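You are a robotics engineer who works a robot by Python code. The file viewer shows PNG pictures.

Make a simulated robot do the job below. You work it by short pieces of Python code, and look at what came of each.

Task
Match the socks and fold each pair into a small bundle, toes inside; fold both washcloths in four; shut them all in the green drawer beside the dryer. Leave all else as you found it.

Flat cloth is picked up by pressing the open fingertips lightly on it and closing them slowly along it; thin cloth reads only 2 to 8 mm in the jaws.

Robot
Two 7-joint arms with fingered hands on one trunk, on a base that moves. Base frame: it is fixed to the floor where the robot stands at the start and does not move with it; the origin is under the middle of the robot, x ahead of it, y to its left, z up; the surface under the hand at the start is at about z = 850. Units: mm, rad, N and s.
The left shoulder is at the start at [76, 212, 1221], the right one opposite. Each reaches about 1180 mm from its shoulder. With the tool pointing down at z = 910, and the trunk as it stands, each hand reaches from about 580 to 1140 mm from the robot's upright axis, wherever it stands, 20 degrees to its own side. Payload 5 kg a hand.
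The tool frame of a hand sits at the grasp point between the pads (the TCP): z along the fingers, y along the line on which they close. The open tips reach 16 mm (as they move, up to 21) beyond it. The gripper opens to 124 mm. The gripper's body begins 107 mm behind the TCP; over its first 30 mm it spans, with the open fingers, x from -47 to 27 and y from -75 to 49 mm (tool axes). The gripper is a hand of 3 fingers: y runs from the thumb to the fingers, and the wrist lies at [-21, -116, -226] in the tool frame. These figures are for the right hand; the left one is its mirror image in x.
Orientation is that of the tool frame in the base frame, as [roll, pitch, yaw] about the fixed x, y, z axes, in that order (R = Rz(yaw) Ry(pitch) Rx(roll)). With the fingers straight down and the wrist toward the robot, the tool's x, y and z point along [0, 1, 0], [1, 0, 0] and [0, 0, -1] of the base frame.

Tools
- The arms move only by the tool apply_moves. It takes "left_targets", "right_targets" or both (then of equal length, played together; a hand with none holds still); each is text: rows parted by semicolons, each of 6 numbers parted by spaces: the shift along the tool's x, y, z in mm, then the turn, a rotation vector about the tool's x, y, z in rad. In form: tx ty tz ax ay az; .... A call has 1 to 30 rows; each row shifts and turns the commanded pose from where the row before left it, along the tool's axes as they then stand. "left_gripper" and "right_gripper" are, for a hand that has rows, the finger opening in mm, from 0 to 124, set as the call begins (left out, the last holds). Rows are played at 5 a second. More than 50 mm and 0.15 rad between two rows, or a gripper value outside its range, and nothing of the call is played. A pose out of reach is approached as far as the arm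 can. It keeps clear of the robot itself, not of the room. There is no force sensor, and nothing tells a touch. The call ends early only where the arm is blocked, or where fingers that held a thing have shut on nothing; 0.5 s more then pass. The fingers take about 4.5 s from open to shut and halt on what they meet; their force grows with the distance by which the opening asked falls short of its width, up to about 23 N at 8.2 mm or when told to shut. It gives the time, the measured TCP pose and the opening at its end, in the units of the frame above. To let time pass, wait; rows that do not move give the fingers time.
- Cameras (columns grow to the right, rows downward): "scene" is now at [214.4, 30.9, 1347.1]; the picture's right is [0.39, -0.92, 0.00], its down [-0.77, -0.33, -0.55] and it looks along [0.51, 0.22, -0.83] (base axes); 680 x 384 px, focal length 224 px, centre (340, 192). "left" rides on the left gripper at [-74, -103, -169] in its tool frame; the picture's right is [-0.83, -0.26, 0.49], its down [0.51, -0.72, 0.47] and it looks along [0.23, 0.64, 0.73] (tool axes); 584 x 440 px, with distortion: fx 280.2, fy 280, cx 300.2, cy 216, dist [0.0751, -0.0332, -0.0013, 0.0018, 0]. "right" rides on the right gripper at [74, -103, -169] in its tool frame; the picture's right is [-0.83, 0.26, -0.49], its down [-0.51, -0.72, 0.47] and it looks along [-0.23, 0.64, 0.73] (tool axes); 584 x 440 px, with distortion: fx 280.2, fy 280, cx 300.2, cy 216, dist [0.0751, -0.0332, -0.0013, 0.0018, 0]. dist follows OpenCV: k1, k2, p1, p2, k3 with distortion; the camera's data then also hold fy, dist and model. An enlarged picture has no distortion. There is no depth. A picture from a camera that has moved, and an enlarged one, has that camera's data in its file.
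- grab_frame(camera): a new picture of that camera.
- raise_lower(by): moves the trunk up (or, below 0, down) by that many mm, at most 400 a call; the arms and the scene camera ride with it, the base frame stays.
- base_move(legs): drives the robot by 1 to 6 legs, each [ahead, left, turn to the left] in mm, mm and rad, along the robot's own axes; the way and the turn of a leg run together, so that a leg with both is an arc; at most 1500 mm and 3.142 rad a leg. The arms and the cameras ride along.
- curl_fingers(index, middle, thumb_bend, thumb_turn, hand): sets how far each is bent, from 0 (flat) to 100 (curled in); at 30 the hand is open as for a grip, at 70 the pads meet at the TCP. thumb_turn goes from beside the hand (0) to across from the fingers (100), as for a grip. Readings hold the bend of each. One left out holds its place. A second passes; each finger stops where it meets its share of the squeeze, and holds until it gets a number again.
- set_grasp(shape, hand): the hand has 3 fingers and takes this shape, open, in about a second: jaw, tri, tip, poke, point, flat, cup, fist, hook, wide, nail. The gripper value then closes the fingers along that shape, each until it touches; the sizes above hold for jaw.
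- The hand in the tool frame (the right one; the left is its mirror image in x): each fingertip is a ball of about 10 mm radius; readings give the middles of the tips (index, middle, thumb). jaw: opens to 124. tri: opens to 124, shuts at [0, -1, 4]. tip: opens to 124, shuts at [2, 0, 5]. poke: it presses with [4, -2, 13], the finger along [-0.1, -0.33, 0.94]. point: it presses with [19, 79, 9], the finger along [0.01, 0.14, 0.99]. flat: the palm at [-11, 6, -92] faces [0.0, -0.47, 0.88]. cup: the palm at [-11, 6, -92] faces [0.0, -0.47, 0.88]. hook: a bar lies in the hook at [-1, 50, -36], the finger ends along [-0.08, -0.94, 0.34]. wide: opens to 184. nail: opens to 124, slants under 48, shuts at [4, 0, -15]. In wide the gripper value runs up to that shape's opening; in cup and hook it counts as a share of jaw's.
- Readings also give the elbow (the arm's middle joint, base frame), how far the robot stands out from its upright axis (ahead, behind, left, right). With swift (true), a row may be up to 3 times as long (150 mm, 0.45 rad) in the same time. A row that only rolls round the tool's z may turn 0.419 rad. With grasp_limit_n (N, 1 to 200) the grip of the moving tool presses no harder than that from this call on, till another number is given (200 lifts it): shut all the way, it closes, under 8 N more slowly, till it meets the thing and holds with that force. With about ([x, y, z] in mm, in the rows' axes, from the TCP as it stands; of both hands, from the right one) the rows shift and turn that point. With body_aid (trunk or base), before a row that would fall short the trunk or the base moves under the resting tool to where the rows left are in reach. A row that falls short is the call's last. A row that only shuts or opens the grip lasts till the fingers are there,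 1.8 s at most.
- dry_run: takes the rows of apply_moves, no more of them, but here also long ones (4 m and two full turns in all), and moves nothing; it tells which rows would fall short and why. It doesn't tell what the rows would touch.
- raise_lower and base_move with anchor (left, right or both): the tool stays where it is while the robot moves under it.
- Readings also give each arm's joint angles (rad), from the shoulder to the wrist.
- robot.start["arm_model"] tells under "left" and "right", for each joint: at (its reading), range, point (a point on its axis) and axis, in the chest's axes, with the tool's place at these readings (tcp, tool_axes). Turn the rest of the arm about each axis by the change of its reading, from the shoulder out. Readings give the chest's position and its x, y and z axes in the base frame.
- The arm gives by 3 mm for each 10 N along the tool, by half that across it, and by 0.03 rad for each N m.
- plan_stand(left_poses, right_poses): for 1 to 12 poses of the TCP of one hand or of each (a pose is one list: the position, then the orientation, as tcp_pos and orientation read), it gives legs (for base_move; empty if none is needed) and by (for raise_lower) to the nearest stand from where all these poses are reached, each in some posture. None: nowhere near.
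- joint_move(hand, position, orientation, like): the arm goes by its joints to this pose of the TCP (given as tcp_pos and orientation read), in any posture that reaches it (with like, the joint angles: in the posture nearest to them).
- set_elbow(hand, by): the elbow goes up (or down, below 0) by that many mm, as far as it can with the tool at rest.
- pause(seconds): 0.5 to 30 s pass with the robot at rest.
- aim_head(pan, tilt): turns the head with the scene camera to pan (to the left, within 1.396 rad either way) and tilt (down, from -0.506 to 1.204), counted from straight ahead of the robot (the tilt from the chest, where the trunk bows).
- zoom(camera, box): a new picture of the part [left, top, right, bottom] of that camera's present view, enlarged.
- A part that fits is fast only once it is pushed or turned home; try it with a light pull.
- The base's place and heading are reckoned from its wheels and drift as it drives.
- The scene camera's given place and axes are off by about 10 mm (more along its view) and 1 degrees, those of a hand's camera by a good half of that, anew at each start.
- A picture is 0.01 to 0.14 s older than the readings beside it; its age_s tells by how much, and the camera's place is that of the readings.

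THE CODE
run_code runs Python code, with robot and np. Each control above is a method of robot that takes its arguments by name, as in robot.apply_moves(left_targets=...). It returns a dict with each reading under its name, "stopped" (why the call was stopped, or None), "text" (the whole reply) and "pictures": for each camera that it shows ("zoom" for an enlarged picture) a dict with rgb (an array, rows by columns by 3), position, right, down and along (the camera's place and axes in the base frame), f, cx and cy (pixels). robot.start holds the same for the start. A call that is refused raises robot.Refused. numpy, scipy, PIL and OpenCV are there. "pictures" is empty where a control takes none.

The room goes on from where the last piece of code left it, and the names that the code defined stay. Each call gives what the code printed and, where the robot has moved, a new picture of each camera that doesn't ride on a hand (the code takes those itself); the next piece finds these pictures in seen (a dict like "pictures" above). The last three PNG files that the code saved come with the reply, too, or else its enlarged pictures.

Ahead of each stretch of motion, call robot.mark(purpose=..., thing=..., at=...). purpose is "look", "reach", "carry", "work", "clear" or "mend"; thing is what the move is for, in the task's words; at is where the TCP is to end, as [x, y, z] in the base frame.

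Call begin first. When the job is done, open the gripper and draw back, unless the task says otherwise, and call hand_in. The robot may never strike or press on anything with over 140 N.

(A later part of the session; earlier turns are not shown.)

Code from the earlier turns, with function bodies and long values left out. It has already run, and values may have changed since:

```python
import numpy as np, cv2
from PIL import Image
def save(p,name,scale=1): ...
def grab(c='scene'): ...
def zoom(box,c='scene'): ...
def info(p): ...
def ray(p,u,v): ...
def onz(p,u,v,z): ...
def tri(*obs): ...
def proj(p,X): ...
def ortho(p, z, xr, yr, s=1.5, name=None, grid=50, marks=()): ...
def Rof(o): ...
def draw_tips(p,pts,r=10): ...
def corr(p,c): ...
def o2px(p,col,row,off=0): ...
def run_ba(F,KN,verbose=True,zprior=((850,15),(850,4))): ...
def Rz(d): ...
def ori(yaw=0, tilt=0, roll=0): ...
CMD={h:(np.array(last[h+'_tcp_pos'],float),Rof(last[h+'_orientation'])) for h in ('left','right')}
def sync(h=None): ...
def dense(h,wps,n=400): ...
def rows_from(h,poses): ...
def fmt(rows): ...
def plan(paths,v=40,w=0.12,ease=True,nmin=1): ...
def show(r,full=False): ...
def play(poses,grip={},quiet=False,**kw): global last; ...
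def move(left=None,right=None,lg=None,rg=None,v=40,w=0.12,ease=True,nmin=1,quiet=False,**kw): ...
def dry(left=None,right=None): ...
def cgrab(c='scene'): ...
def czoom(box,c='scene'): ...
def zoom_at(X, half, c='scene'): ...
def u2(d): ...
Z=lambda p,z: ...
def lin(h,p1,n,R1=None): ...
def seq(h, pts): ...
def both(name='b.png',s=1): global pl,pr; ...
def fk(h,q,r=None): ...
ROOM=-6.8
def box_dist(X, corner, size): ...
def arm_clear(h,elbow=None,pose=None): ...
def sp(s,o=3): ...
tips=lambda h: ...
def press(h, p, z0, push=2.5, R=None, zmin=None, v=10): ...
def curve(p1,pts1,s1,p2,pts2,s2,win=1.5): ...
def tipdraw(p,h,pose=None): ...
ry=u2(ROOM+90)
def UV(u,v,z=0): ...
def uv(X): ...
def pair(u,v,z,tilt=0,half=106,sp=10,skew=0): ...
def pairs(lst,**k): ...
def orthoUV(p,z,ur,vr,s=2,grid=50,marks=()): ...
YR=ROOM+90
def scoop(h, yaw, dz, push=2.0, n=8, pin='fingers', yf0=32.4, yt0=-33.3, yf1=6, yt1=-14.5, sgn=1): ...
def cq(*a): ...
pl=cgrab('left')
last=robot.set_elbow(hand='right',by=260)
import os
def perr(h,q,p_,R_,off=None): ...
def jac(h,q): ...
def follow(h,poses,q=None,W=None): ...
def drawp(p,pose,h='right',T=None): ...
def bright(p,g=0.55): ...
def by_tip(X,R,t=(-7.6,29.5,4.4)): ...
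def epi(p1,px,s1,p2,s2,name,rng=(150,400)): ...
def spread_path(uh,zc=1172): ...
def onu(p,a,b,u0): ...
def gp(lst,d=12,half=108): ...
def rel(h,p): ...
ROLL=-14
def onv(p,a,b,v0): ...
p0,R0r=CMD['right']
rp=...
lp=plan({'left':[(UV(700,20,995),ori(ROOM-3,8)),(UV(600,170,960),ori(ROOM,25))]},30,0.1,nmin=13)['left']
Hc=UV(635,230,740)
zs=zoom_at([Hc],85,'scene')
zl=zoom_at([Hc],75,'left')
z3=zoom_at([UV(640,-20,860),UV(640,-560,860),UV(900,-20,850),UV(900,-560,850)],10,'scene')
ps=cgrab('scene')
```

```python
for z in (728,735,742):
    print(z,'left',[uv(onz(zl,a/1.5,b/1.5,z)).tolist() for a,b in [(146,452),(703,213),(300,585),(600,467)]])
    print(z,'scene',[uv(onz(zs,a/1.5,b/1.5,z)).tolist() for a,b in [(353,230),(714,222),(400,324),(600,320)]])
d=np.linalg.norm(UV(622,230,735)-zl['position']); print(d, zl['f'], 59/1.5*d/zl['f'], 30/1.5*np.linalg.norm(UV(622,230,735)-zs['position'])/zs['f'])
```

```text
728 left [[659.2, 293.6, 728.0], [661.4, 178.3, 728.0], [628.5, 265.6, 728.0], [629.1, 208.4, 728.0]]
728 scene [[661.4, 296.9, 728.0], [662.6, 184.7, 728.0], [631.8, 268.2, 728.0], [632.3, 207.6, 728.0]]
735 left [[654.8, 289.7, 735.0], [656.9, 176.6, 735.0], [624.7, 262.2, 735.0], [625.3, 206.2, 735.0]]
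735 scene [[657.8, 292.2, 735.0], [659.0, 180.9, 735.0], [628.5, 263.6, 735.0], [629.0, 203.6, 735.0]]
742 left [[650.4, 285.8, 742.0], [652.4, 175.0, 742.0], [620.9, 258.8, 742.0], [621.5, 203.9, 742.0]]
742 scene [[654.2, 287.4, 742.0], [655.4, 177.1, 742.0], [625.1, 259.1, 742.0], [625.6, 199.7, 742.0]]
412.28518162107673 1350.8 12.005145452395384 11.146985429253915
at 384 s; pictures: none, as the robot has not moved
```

```python
import json,glob
S_=np.array([78,-730,890.]); best=[]
for f in sorted(glob.glob('pics/*.json')):
    try:
        j=json.load(open(f)); pos=np.array(j['position']); al=np.array(j['along']); d=S_-pos; zc_=d@al
        if zc_>0:
            u_=j['cx']+j['f']*(d@np.array(j['right']))/zc_; v_=j['cy']+j['f']*(d@np.array(j['down']))/zc_
            W,H=Image.open(f[:-5]+'.png').size
            if -60<u_<W+60 and -60<v_<H+60: best.append((f,round(u_),round(v_)))
    except Exception as e: err=e
print(len(best),best[:30])
```

```text
6 [('pics/007_scene.json', 682, 310), ('pics/008_scene.json', 682, 310), ('pics/024_scene.json', 682, 310), ('pics/056_scene.json', 638, 341), ('pics/241_scene.json', 584, 296), ('pics/242_scene.json', 584, 296)]
at 384 s; pictures: none, as the robot has not moved
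```

```python
ims=[Image.open(f'pics/{n}_scene.png').convert('RGB').resize((1020,576),Image.LANCZOS) for n in ('056','241')]
Image.fromarray(np.vstack([np.array(i) for i in ims])).save('a.png')
```

```text
at 384 s; pictures: a.png
```

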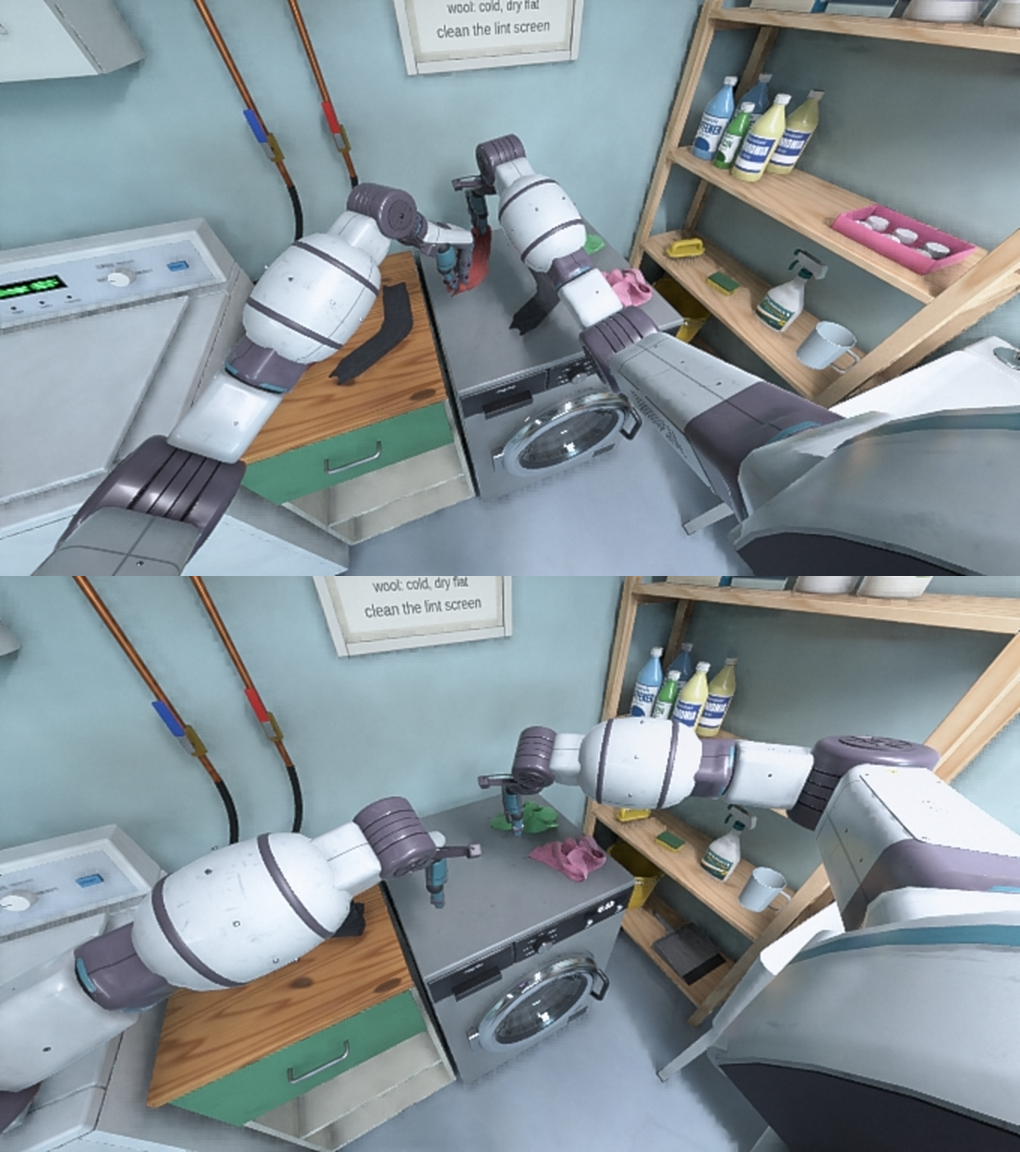

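```python
RH=ori(ROOM,76,0); BAR=UV(627,237,734)
pre=[(UV(565,225,860),ori(ROOM,52)),(BAR-RH[:,2]*60,RH)]
pull=[(BAR+RH[:,2]*5,RH),(UV(460,237,733),RH),(UV(290,237,733),RH)]
rp=[(UV(720,-470,1020),ori(ROOM+45,0,-5)),(UV(640,-590,1050),ori(ROOM+10,15,0))]
dry(left=pre,right=rp)
dry(left=pre+pull)
Q=plan({'left':pre+pull},40,0.12); F=follow('left',Q['left'])
for k in range(0,len(F),3): print(uv(Q['left'][k][0]).round(),F[k][0].round(2),uv(F[k][1]).round(),sorted(arm_clear('left',F[k][1],Q['left'][k]).items(),key=lambda x:x[1])[:2])
Q=plan({'right':rp},40,0.12); F=follow('right',Q['right'])
for k in range(0,len(F),3): print('R',uv(Q['right'][k][0]).round(),F[k][0].round(2),F[k][1].round(),sorted(arm_clear('right',F[k][1],Q['right'][k]).items(),key=lambda x:x[1])[:2])
print('pink'); dry(left=[(UV(690,-125,900),ori(ROOM,10)),(UV(640,-125,865),ori(ROOM,50))])
```

```text
every row is in reach
left fingertips at the last pose, as now bent (base frame): [[605.0, 158.0, 781.0], [607.0, 182.0, 781.0], [588.0, 168.0, 713.0]]
right fingertips at the last pose, as now bent (base frame): [[590.0, -652.0, 1051.0], [591.0, -676.0, 1051.0], [545.0, -663.0, 1040.0]]
every row is in reach
left fingertips at the last pose, as now bent (base frame): [[328.0, 191.0, 766.0], [330.0, 215.0, 765.0], [311.0, 201.0, 697.0]]
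[595. 177. 952.] [ 1.44  1.66 -1.91  2.34 -0.43 -0.73  1.87] [ 112.  453. 1334.] [('cab', 297), ('washer', 324)]
[568. 217. 888.] [ 1.33  1.56 -2.15  2.15 -1.18 -1.06  2.45] [ 144.  452. 1308.] [('cab', 278), ('washer', 309)]
[565. 233. 800.] [ 1.13  1.23 -2.23  1.76 -1.37 -1.62  2.69] [ 251.  415. 1204.] [('cab', 272), ('washer', 282)]
[607. 237. 737.] [ 0.98  0.97 -2.17  1.36 -1.32 -1.85  2.84] [ 302.  352. 1108.] [('cab', 224), ('washer', 248)]
[574. 237. 733.] [ 0.95  0.98 -2.18  1.39 -1.34 -1.9   2.83] [ 291.  356. 1106.] [('cab', 255), ('washer', 267)]
[442. 237. 733.] [ 0.82  1.03 -2.24  1.48 -1.42 -2.09  2.76] [ 248.  369. 1101.] [('washer', 337), ('cab', 347)]
[334. 237. 733.] [ 0.69  1.02 -2.28  1.49 -1.49 -2.26  2.71] [ 214.  368. 1085.] [('washer', 363), ('cab', 415)]
R [ 773. -365.  976.] [ 1.03  0.61 -0.74  1.84  1.02 -1.49 -0.59] [ 338. -751. 1071.] [('sink', 127), ('shelf', 204)]
R [ 747. -420. 1001.] [ 0.92  0.73 -0.59  1.96  1.04 -1.43 -0.33] [ 280. -794. 1068.] [('sink', 110), ('shelf', 159)]
R [ 714. -480. 1023.] [ 0.74  0.87 -0.39  2.09  1.03 -1.34 -0.05] [ 201. -836. 1074.] [('sink', 114), ('shelf', 137)]
R [ 674. -543. 1040.] [ 0.42  1.01 -0.13  2.26  0.89 -1.18  0.26] [  96. -870. 1093.] [('sink', 133), ('shelf', 169)]
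R [ 640. -590. 1050.] [ 0.11  1.01  0.16  2.37  0.76 -1.12  0.47] [  17. -866. 1091.] [('sink', 131), ('shelf', 181)]
pink
every row is in reach
left fingertips at the last pose, as now bent (base frame): [[646.0, -211.0, 889.0], [648.0, -187.0, 888.0], [601.0, -198.0, 835.0]]
at 384 s; pictures: scene
```

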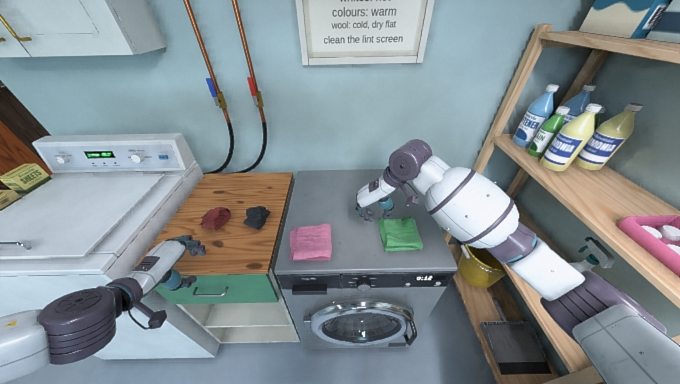

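```python
rp=[(UV(760,-480,1030),ori(ROOM+45,0,-5)),(UV(720,-680,1080),ori(ROOM+10,10,0))]
for roll in (0,-20,-35):
    lp=[(UV(700,-50,980),ori(ROOM,15)),(UV(720,-250,950),ori(ROOM,10,roll/2)),(UV(725,-450,885),ori(ROOM,10,roll)),(UV(635,-450,865),ori(ROOM,50,roll))]
    print(roll); dry(left=lp,right=rp+[rp[-1],rp[-1]])
    Q=plan({'left':lp},40,0.12); F=follow('left',Q['left']); k=-1
    print(F[k][0].round(2),uv(F[k][1]).round(),sorted(arm_clear('left',F[k][1],Q['left'][k]).items(),key=lambda x:x[1])[:2])
```

```text
0
every row is in reach
left fingertips at the last pose, as now bent (base frame): [[602.0, -533.0, 889.0], [605.0, -509.0, 889.0], [557.0, -520.0, 836.0]]
right fingertips at the last pose, as now bent (base frame): [[659.0, -750.0, 1079.0], [660.0, -774.0, 1079.0], [613.0, -762.0, 1072.0]]
[ 1.36  0.   -2.13  1.77 -0.39 -1.97  2.01] [ 539.  -56. 1106.] [('dryer', 149), ('sink', 169)]
-20
every row is in reach
left fingertips at the last pose, as now bent (base frame): [[600.0, -534.0, 891.0], [608.0, -512.0, 885.0], [557.0, -521.0, 836.0]]
right fingertips at the last pose, as now bent (base frame): [[659.0, -750.0, 1079.0], [660.0, -774.0, 1079.0], [613.0, -762.0, 1072.0]]
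[ 1.2   0.24 -1.97  1.85 -0.76 -1.57  2.06] [ 494.   57. 1050.] [('dryer', 137), ('cab', 180)]
-35
every row is in reach
left fingertips at the last pose, as now bent (base frame): [[598.0, -534.0, 893.0], [610.0, -516.0, 883.0], [556.0, -522.0, 836.0]]
right fingertips at the last pose, as now bent (base frame): [[659.0, -750.0, 1079.0], [660.0, -774.0, 1079.0], [613.0, -762.0, 1072.0]]
[ 1.    0.4  -1.74  1.84 -1.03 -1.16  2.18] [ 424.  125. 1001.] [('dryer', 135), ('cab', 176)]
at 384 s; pictures: scene
```

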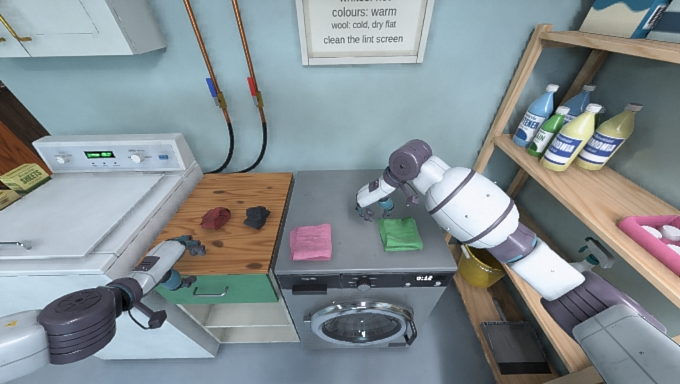

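```python
robot.mark(purpose='reach',thing='green drawer handle',at=BAR.tolist())
r=move(left=pre,right=rp,lg=32,v=28,w=0.1); print(arm_clear('left'),arm_clear('right')); print(last['left_joint angles'])
zl0=zl
zl=zoom_at([BAR],80,'left'); save(zl,'zl.png',1.5)
zs=zoom_at([BAR],110,'scene'); save(zs,'zs.png',1.5)
```

```text
t=387.2 stopped=None
 l: [591.8, 167.5, 749.0] err [-1.0, -0.5, 0.5] [-0.0, -0.001, -0.002] open 31.0 tips [[-8.4, 25.8, 5.2], [16.0, 25.3, 4.4], [0.1, -27.3, 2.8]] elb [291.9, 342.0, 1112.1]
 r: [634.8, -760.5, 1079.8] err [0.4, -0.0, -0.2] [-0.0, 0.0, -0.001] open 27.2 tips [[9.4, 22.6, 5.3], [-14.6, 22.9, 3.9], [0.1, -24.1, 4.0]] elb [82.3, -886.1, 1118.9]
  ! left joints allow a turn about the tool's z of: [2.269, -0.349]
  ! right joints allow a turn about the tool's z of: [2.443, -3.491]
{'washer': 283, 'cab': 262, 'dryer': 347, 'sink': 850, 'shelf': 1181} {'washer': 1185, 'cab': 796, 'dryer': 374, 'sink': 159, 'shelf': 106}
[0.815, 1.059, -1.95, 1.442, -1.463, -1.805, 2.787]
at 387 s; pictures: scene, zl.png, zs.png
```

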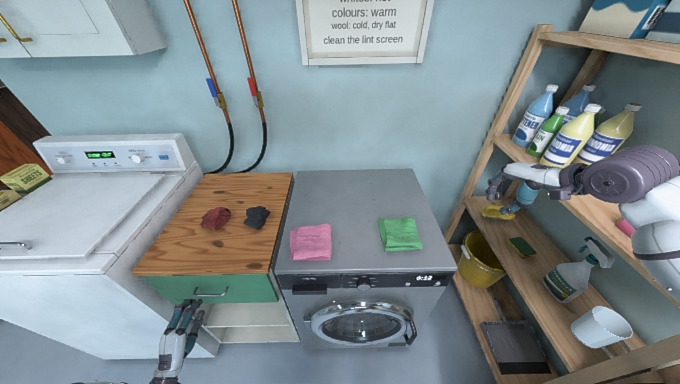

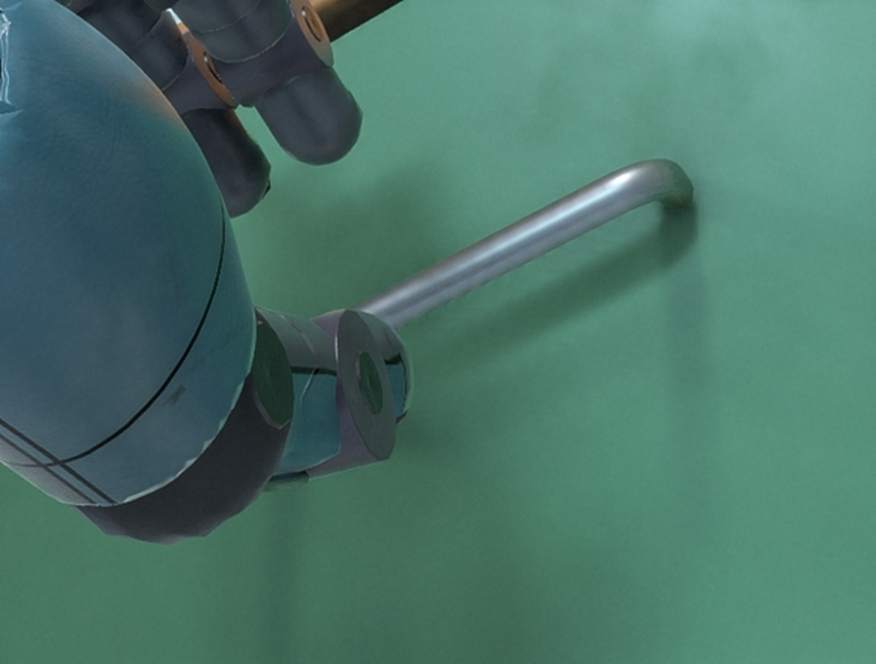

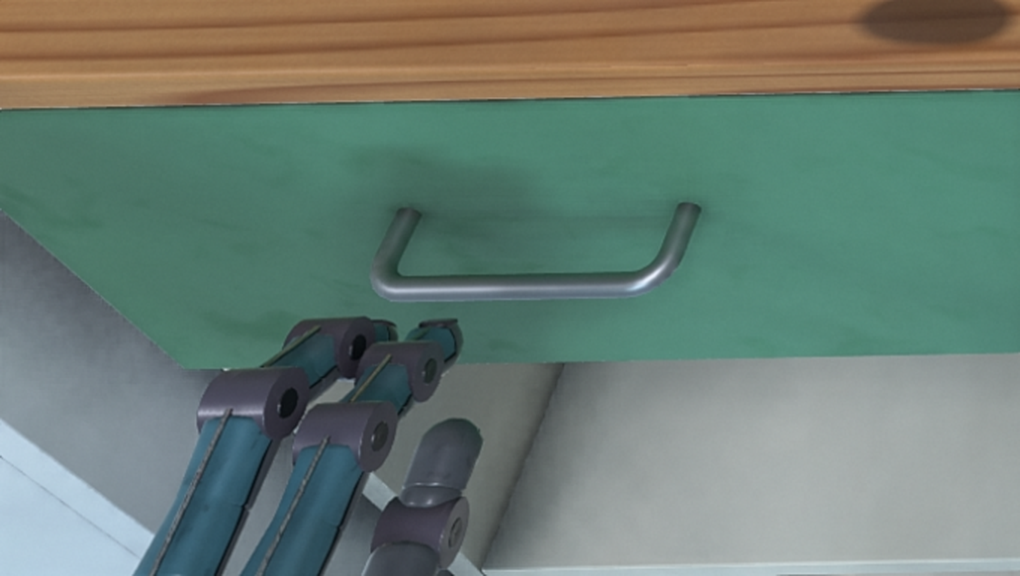

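```python
print('Rbase',*[uv(x) if i==0 else x for i,x in enumerate(tri((zl0,703/1.5,213/1.5),(zl,677/1.5,193/1.5)))])
def plane(p,a,b,s=1.5):
    o,d1=ray(p,a[0]/s,a[1]/s); _,d2=ray(p,b[0]/s,b[1]/s); n=np.cross(d1,d2); return n/np.linalg.norm(n),o
def line_at(pls,v0):
    A=np.array([n for n,o in pls]+[ry]); b=np.array([n@o for n,o in pls]+[v0]); return np.linalg.lstsq(A,b,rcond=None)[0]
p1=plane(zl0,(300,585),(600,467)); p2=plane(zl,(400,303),(600,205)); p3=plane(zs,(420,288),(620,284))
for v0 in (210,237,265): print(uv(line_at([p1,p2],v0)),uv(line_at([p3,p2],v0)))
```

```text
Rbase [651.4 174.5 743.5] [0.1, 0.1]
[620.4 210.  743.9] [624.2 210.  744.6]
[619.9 237.  744.3] [623.8 237.  745. ]
[619.4 265.  744.6] [623.4 265.  745.3]
at 387 s; pictures: none, as the robot has not moved
```

```python
BAR=UV(621,230,744); G=BAR+RH[:,2]*7
robot.mark(purpose='reach',thing='green drawer handle',at=G.tolist())
r=move(left=[(BAR-RH[:,2]*25,RH),(G,RH)],v=18)
r=play({'left':seq('left',[(G,6)])},{'left':0}); print(last['left_joint angles'])
zl=zoom_at([BAR],60,'left'); save(bright(zl,0.7),'zl.png',1.4)
zs=zoom_at([BAR],80,'scene'); save(zs,'zs.png',1.3)
```

```text
t=388.5 stopped=None
 l: [648.8, 154.3, 743.3] err [-1.8, 0.3, 1.0] [-0.005, -0.002, -0.0] open 31.2 tips [[-7.3, 24.9, 5.2], [16.0, 25.3, 4.4], [0.1, -27.3, 2.8]] elb [309.8, 325.1, 1100.0]
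 r: [634.1, -760.5, 1080.4] err [-0.3, -0.0, 0.4] [-0.0, -0.001, -0.004] open 27.2 tips [[9.4, 22.6, 5.3], [-14.6, 22.9, 3.9], [0.1, -24.1, 4.0]] elb [81.9, -885.9, 1119.9]
  ! left joints allow a turn about the tool's z of: [2.269, -0.349]
t=391.3 stopped=None
 l: [651.6, 154.3, 740.4] err [1.0, 0.3, -1.9] [-0.005, -0.001, -0.003] open 0.5 tips [[-8.6, 0.5, 1.3], [15.8, 0.3, 1.8], [0.6, -13.2, 3.2]] elb [311.1, 323.0, 1097.8]
 r: [635.6, -759.8, 1080.5] err [1.2, 0.7, 0.5] [-0.0, -0.003, -0.004] open 27.2 tips [[9.4, 22.6, 5.3], [-14.6, 22.9, 3.9], [0.1, -24.1, 4.0]] elb [81.9, -885.9, 1119.9]
  ! left joints allow a turn about the tool's z of: [2.269, -0.349]
[0.846, 1.002, -1.899, 1.353, -1.436, -1.724, 2.817]
at 391 s; pictures: scene, zl.png, zs.png
```

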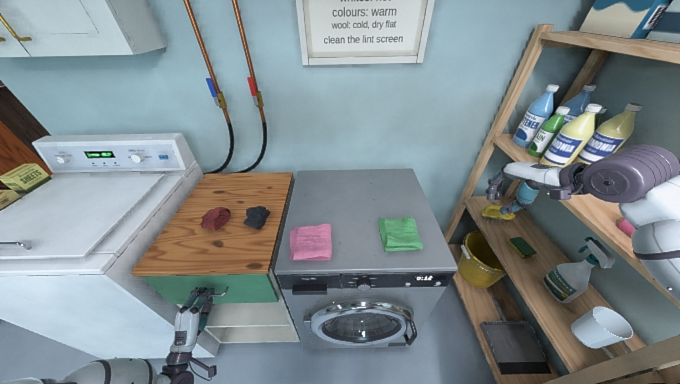

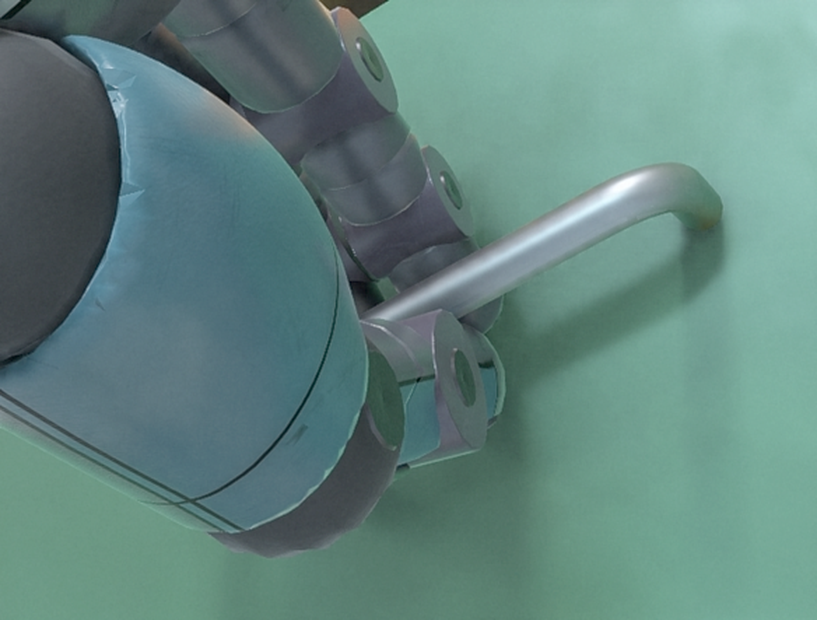

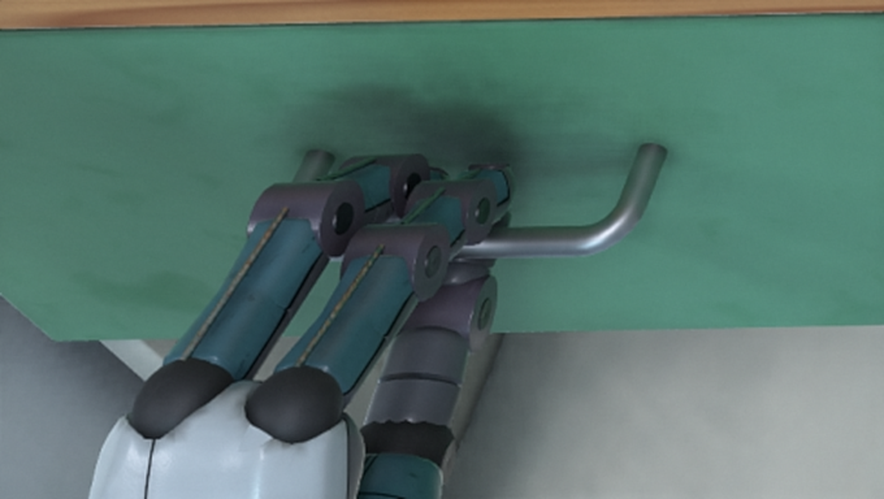

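```python
def hp(d,tilt):
    R=ori(ROOM,tilt); return (BAR+UV(-d,0,-1)+R[:,2]*8,R)
d_=dry(left=[hp(150,68),hp(340,60)])
robot.mark(purpose='work',thing='green drawer, pull open',at=hp(320,61)[0].tolist())
r=move(left=[hp(20,75),hp(150,68)],v=18); print(last['left_joint angles'])
ps=cgrab('scene'); zs=zoom_at([UV(450,20,800),UV(450,450,800),UV(700,20,850),UV(700,450,850),UV(450,20,600)],40,'scene'); save(zs,'zs.png',1.5)
```

```text
every row is in reach
left fingertips at the last pose, as now bent (base frame): [[314.0, 186.0, 739.0], [316.0, 209.0, 738.0], [309.0, 195.0, 726.0]]
t=393.8 stopped=None
 l: [502.8, 170.8, 738.8] err [0.5, -0.9, -1.2] [-0.005, 0.001, -0.005] open 0.0 tips [[-7.6, 1.0, 2.6], [15.7, -1.8, 3.0], [-1.4, -12.4, 3.1]] elb [253.2, 369.0, 1133.0]
 r: [635.2, -760.1, 1080.2] err [0.8, 0.4, 0.2] [-0.0, -0.001, -0.004] open 27.2 tips [[9.4, 22.6, 5.3], [-14.6, 22.9, 3.9], [0.1, -24.1, 4.0]] elb [81.9, -885.9, 1119.9]
  ! left joints allow a turn about the tool's z of: [2.269, -0.349]
[0.703, 1.148, -1.943, 1.597, -1.501, -1.785, 2.717]
at 394 s; pictures: scene, zs.png
```

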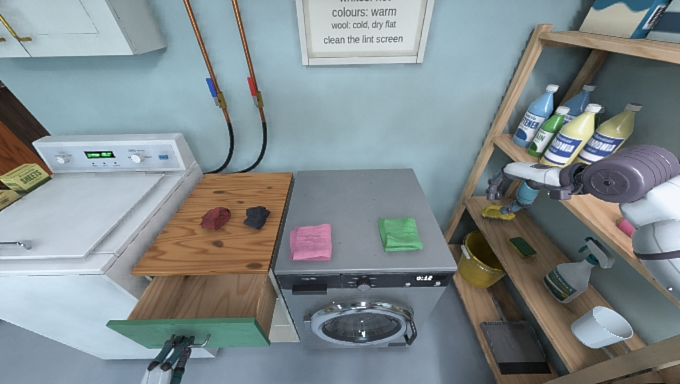

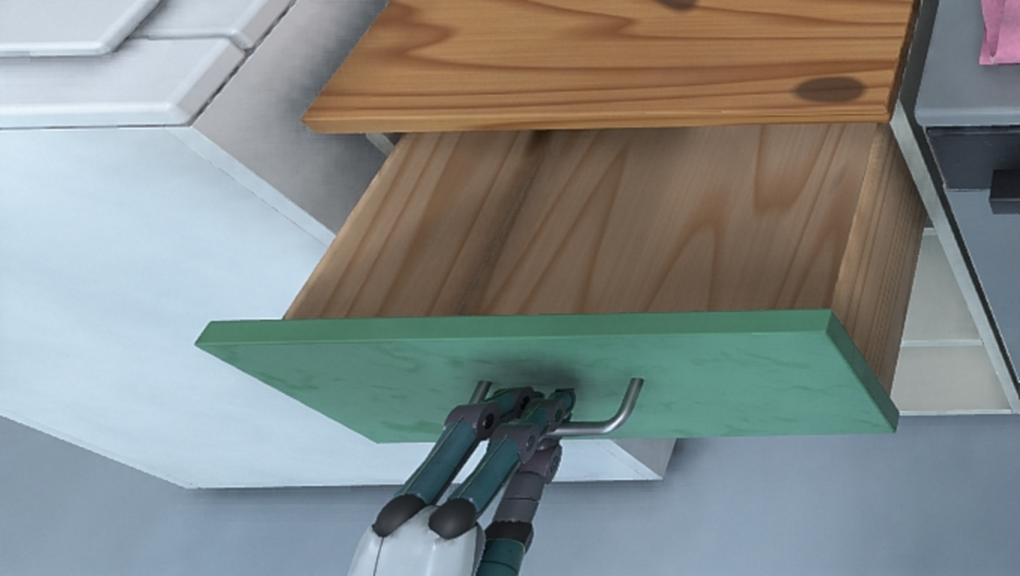

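```python
a,b=hp(250,63),hp(312,60)
r=play({'left':seq('left',[(hp(158,68)[0],1,hp(158,68)[1]),(a[0],5,a[1]),(b[0],6,b[1])])}); print(last['left_joint angles'])
ps=cgrab('scene'); save(ps,'s.png',2); both('b.png',1.2)
```

```text
t=396.7 stopped=None
 l: [342.7, 188.9, 737.2] err [1.8, -2.1, -1.8] [-0.001, -0.001, -0.004] open 0.0 tips [[-7.1, 0.9, 2.9], [15.7, -1.6, 2.7], [-1.4, -12.4, 3.1]] elb [197.0, 392.1, 1152.0]
 r: [635.4, -760.3, 1080.0] err [1.0, 0.2, 0.0] [-0.0, -0.001, -0.004] open 27.2 tips [[9.4, 22.6, 5.3], [-14.6, 22.9, 3.9], [0.1, -24.1, 4.0]] elb [83.0, -886.0, 1119.0]
  ! left joints allow a turn about the tool's z of: [2.269, -0.349]
[0.469, 1.229, -1.953, 1.714, -1.585, -1.878, 2.663]
at 397 s; pictures: scene, s.png, b.png
```

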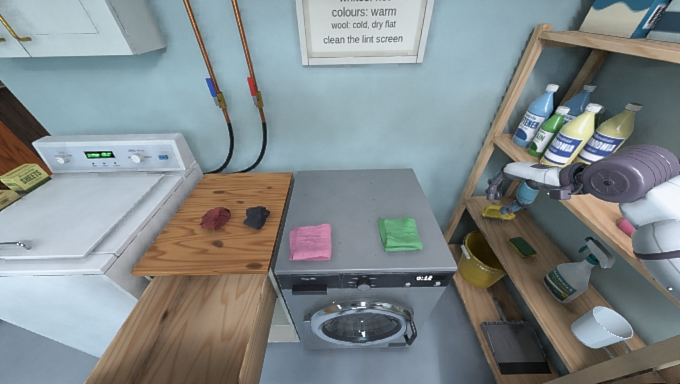

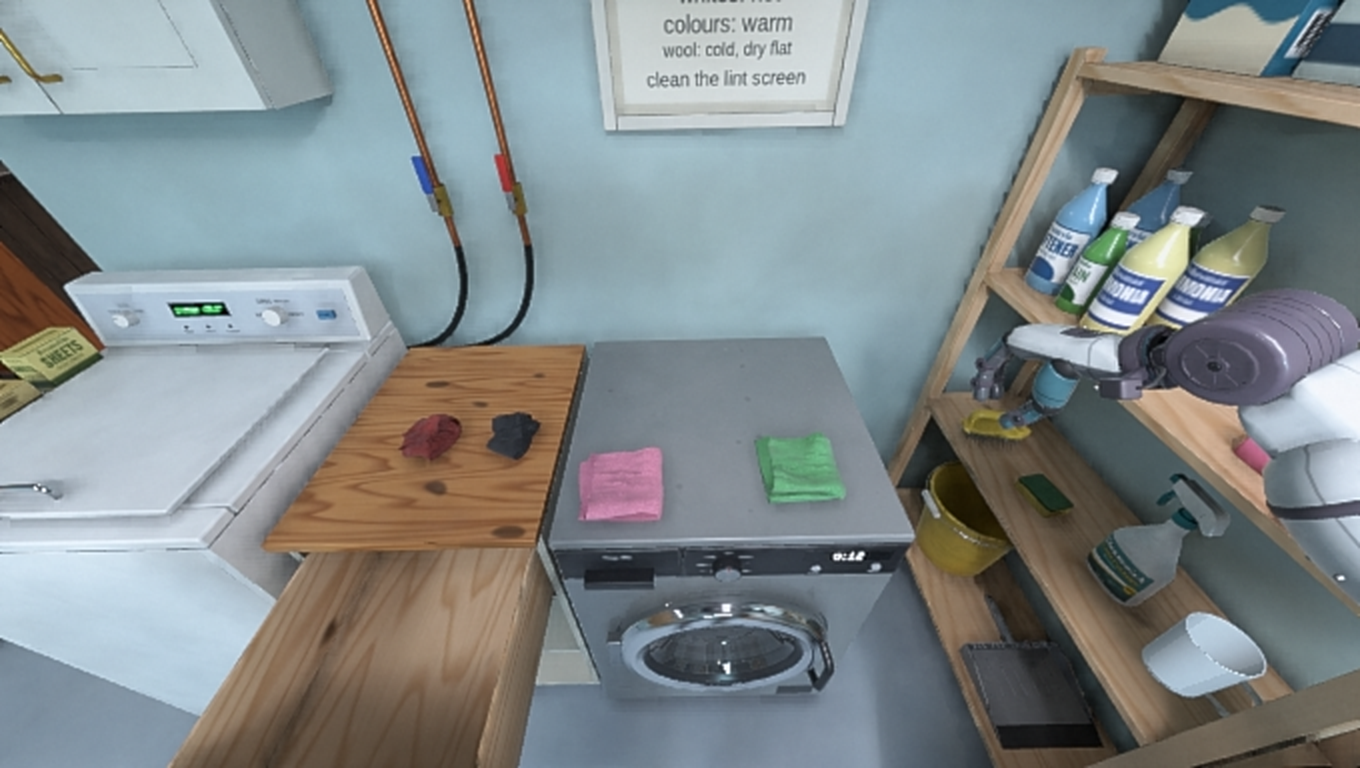

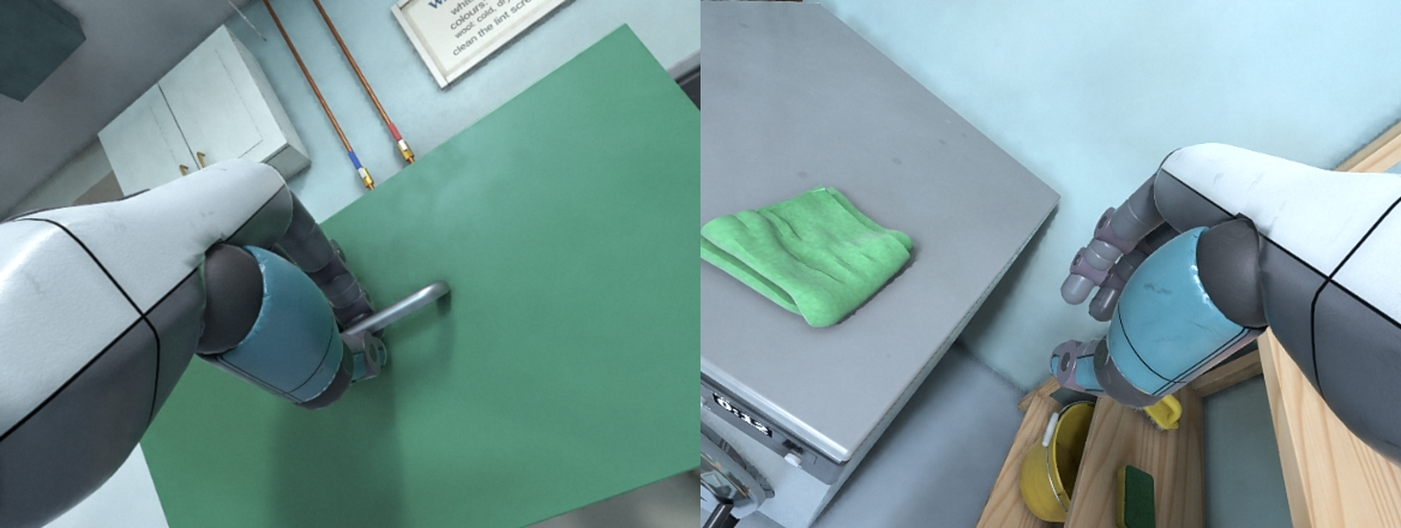

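```python
b=hp(352,57); b=(b[0]+[0,0,-1.5]+UV(0,-1.5,0),b[1])
d_=dry(left=[b])
r=play({'left':seq('left',[(b[0],6,b[1])])}); print(last['left_joint angles'],uv(last['left_tcp_pos']))
```

```text
every row is in reach
left fingertips at the last pose, as now bent (base frame): [[303.0, 187.0, 737.0], [304.0, 209.0, 734.0], [296.0, 194.0, 726.0]]
t=398.4 stopped=None
 l: [302.6, 192.6, 736.1] err [1.8, -1.6, -1.0] [-0.004, 0.002, -0.0] open 0.0 tips [[-7.7, 2.4, 2.9], [14.7, -1.9, 2.4], [-1.3, -11.7, 3.0]] elb [180.0, 396.9, 1156.9]
 r: [635.5, -760.2, 1079.8] err [1.1, 0.3, -0.2] [-0.0, -0.001, -0.004] open 27.2 tips [[9.4, 22.6, 5.3], [-14.6, 22.9, 3.9], [0.1, -24.1, 4.0]] elb [82.0, -886.0, 1120.0]
  ! left joints allow a turn about the tool's z of: [2.269, -0.349]
[0.379, 1.243, -1.923, 1.731, -1.607, -1.88, 2.649] [277.7 227.1 736.1]
at 398 s; pictures: scene
```

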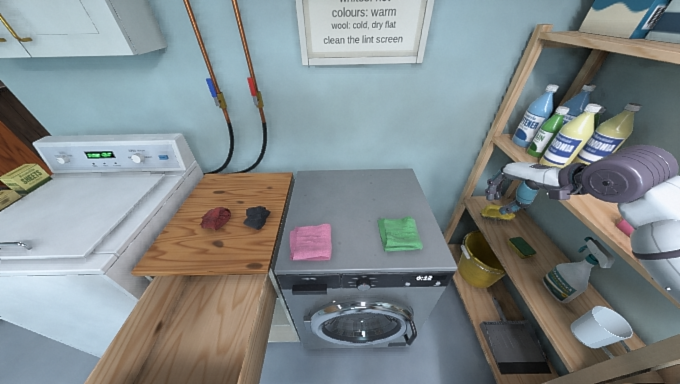

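```python
p0,R0l=CMD['left']
path=[(p0-R0l[:,2]*42,R0l),(UV(235,222,850),ori(ROOM,45)),(UV(400,140,945),ori(ROOM,22)),(UV(600,-60,960),ori(ROOM,10)),(UV(680,-128,925),ori(ROOM,10))]
dry(left=path)
Q=plan({'left':path},40,0.12); F=follow('left',Q['left'])
for k in range(0,len(F),3): print(uv(Q['left'][k][0]).round(),F[k][0].round(2),uv(F[k][1]).round())
```

```text
left hand would fall short: row 3, 4, 5 (row 3: joint 4 at its end (1 is at the shoulder); short by 61.0 mm and 0.122 rad; another posture of the arm reaches the last pose; with body_aid the robot looks for a place from which the rows are in reach)
left fingertips at the last pose, as now bent (base frame): [[662.0, -214.0, 923.0], [660.0, -193.0, 922.0], [650.0, -207.0, 921.0]]
[259. 229. 744.] [ 0.36  1.25 -1.94  1.74 -1.62 -1.91  2.64] [ 127.  417. 1162.]
[235. 223. 841.] [ 0.37  1.52 -1.99  2.09 -1.66 -1.74  2.57] [ 114.  449. 1286.]
[297. 192. 911.] [ 0.45  1.79 -1.87  2.42 -1.48 -1.34  2.48] [  99.  448. 1410.]
[406. 136. 946.] [ 0.6   1.83 -1.54  2.62 -0.82 -0.98  2.12] [  94.  445. 1427.]
[487.  60. 955.] [ 0.71  1.57 -1.28  2.64 -0.23 -1.08  1.68] [ 147.  452. 1317.]
[566. -26. 960.] [ 0.88  1.21 -1.17  2.55  0.14 -1.33  1.4 ] [ 250.  408. 1187.]
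[ 647. -101.  944.] [ 0.99  0.92 -1.17  2.35  0.23 -1.44  1.3 ] [ 342.  335. 1118.]
at 398 s; pictures: scene
```

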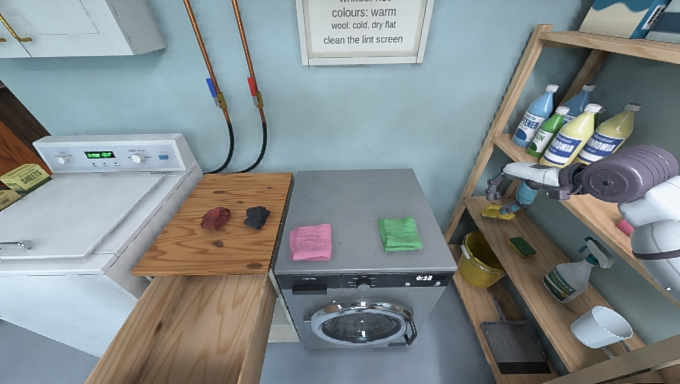

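```python
path=[(p0-R0l[:,2]*42,R0l),(UV(240,232,850),ori(ROOM,50)),(UV(400,232,888),ori(ROOM,36)),(UV(560,130,905),ori(ROOM,22)),(UV(640,-40,922),ori(ROOM,14)),(UV(682,-132,920),ori(ROOM,10))]
d_=dry(left=path)
if 'every row' in d_['text']:
    robot.mark(purpose='clear',thing='green drawer handle',at=path[0][0].tolist())
    r=play({'left':seq('left',[(p0+UV(-3,0,0),2),(p0+UV(-7,0,0),3)])},{'left':30},quiet=True)
    robot.mark(purpose='reach',thing='pink washcloth',at=path[-1][0].tolist())
    r=move(left=path,lg=40,v=30,w=0.1); print(arm_clear('left'),last['left_joint angles'])
    last=robot.aim_head(pan=0.3,tilt=1.02)
    ps=cgrab('scene'); save(ps,'s.png',2); both('b.png',1.2)
```

```text
every row is in reach
left fingertips at the last pose, as now bent (base frame): [[663.0, -219.0, 918.0], [662.0, -197.0, 917.0], [651.0, -211.0, 916.0]]
t=406.3 stopped=None
 l: [662.1, -211.5, 921.0] err [0.5, 0.3, 1.0] [0.003, 0.003, -0.001] open 40.5 tips [[-9.7, 30.4, 5.0], [15.6, 30.1, 4.5], [0.5, -31.0, 4.2]] elb [414.0, 257.9, 1112.0]
 r: [635.2, -760.1, 1080.4] err [0.8, 0.4, 0.4] [-0.0, -0.001, -0.004] open 27.2 tips [[9.4, 22.6, 5.3], [-14.6, 22.9, 3.9], [0.1, -24.1, 4.0]] elb [82.7, -885.9, 1120.2]
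  ! left joints allow a turn about the tool's z of: [4.538, -0.698]
{'washer': 258, 'cab': 242, 'dryer': 228, 'sink': 557, 'shelf': 809} [1.072, 0.836, -1.267, 2.231, 0.218, -1.422, 1.328]
at 407 s; pictures: scene, s.png, b.png
```

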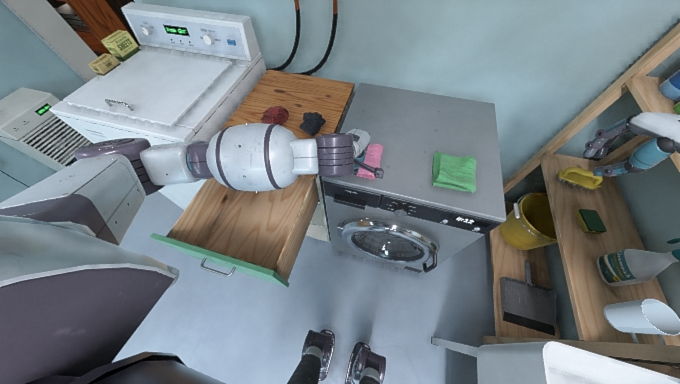

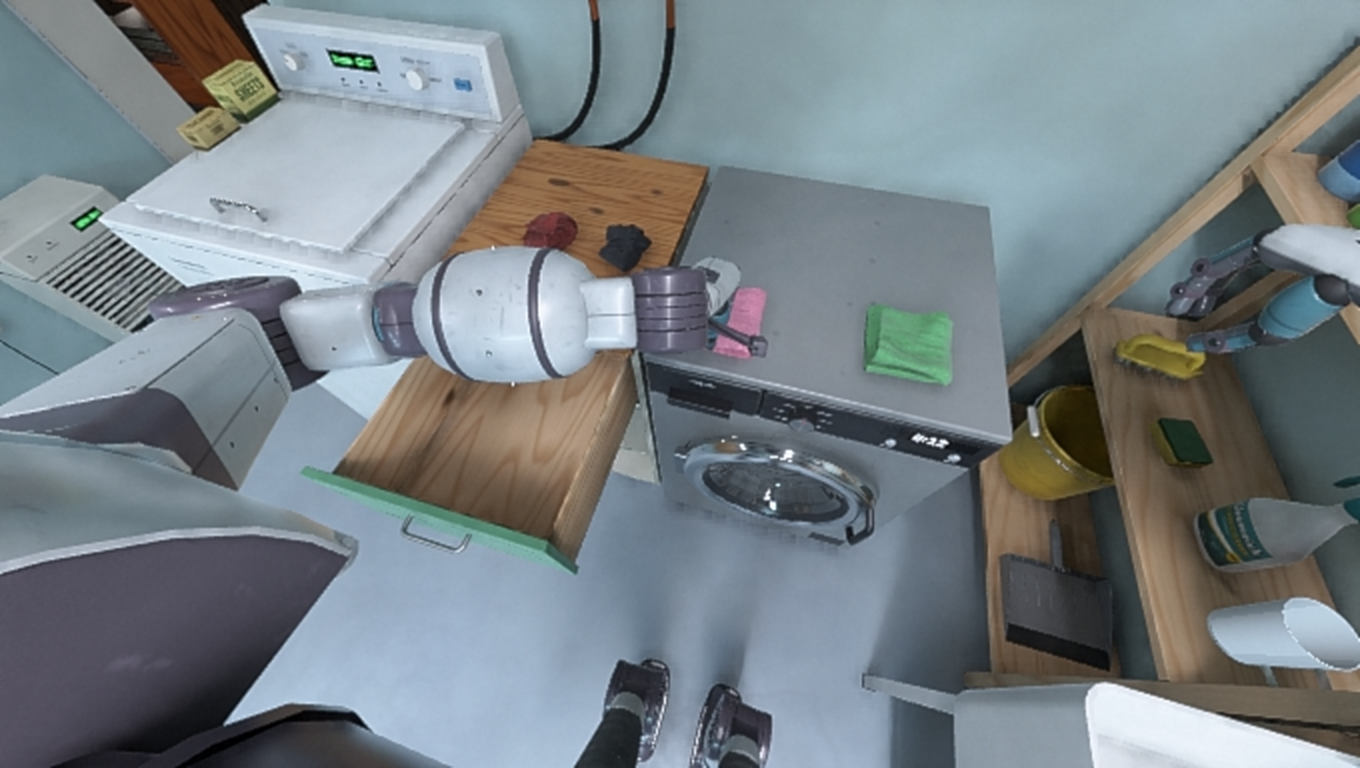

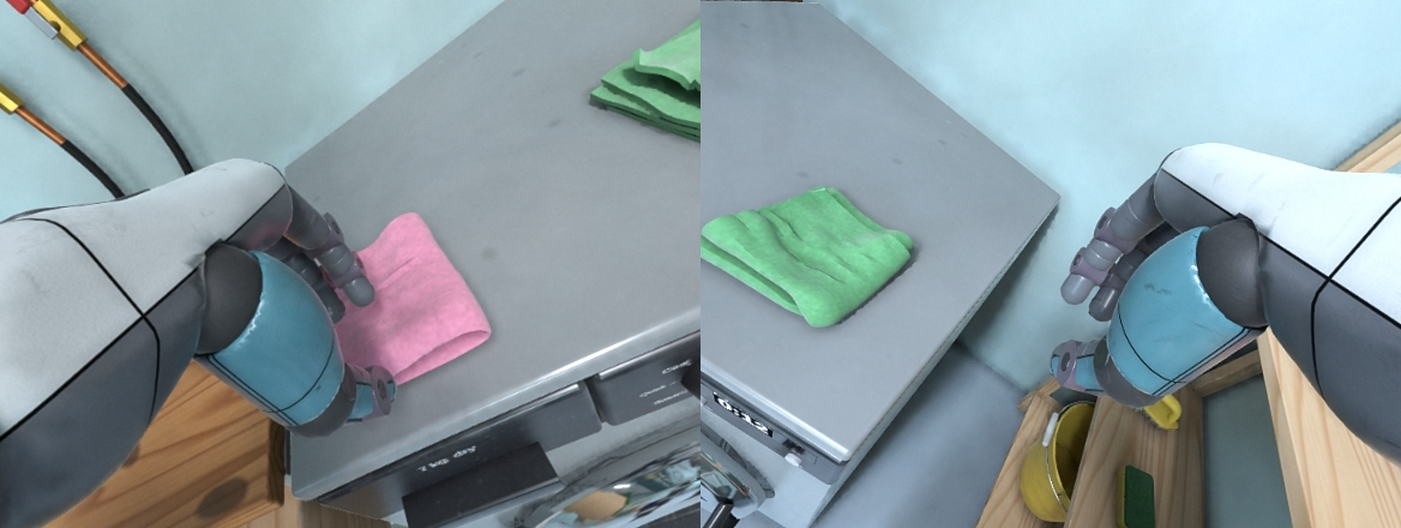

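```python
zs=czoom([140,170,340,300],'scene'); save(zs,'zs.png',1.7)
zl=zoom_at([UV(640,-60,820),UV(640,-240,820),UV(700,-200,870),UV(620,-130,750)],30,'left'); save(zl,'zl.png',1.5)
z2=czoom([315,150,420,230],'scene'); save(z2,'z2.png',1.5)
```

```text
at 407 s; pictures: zs.png, zl.png, z2.png
```

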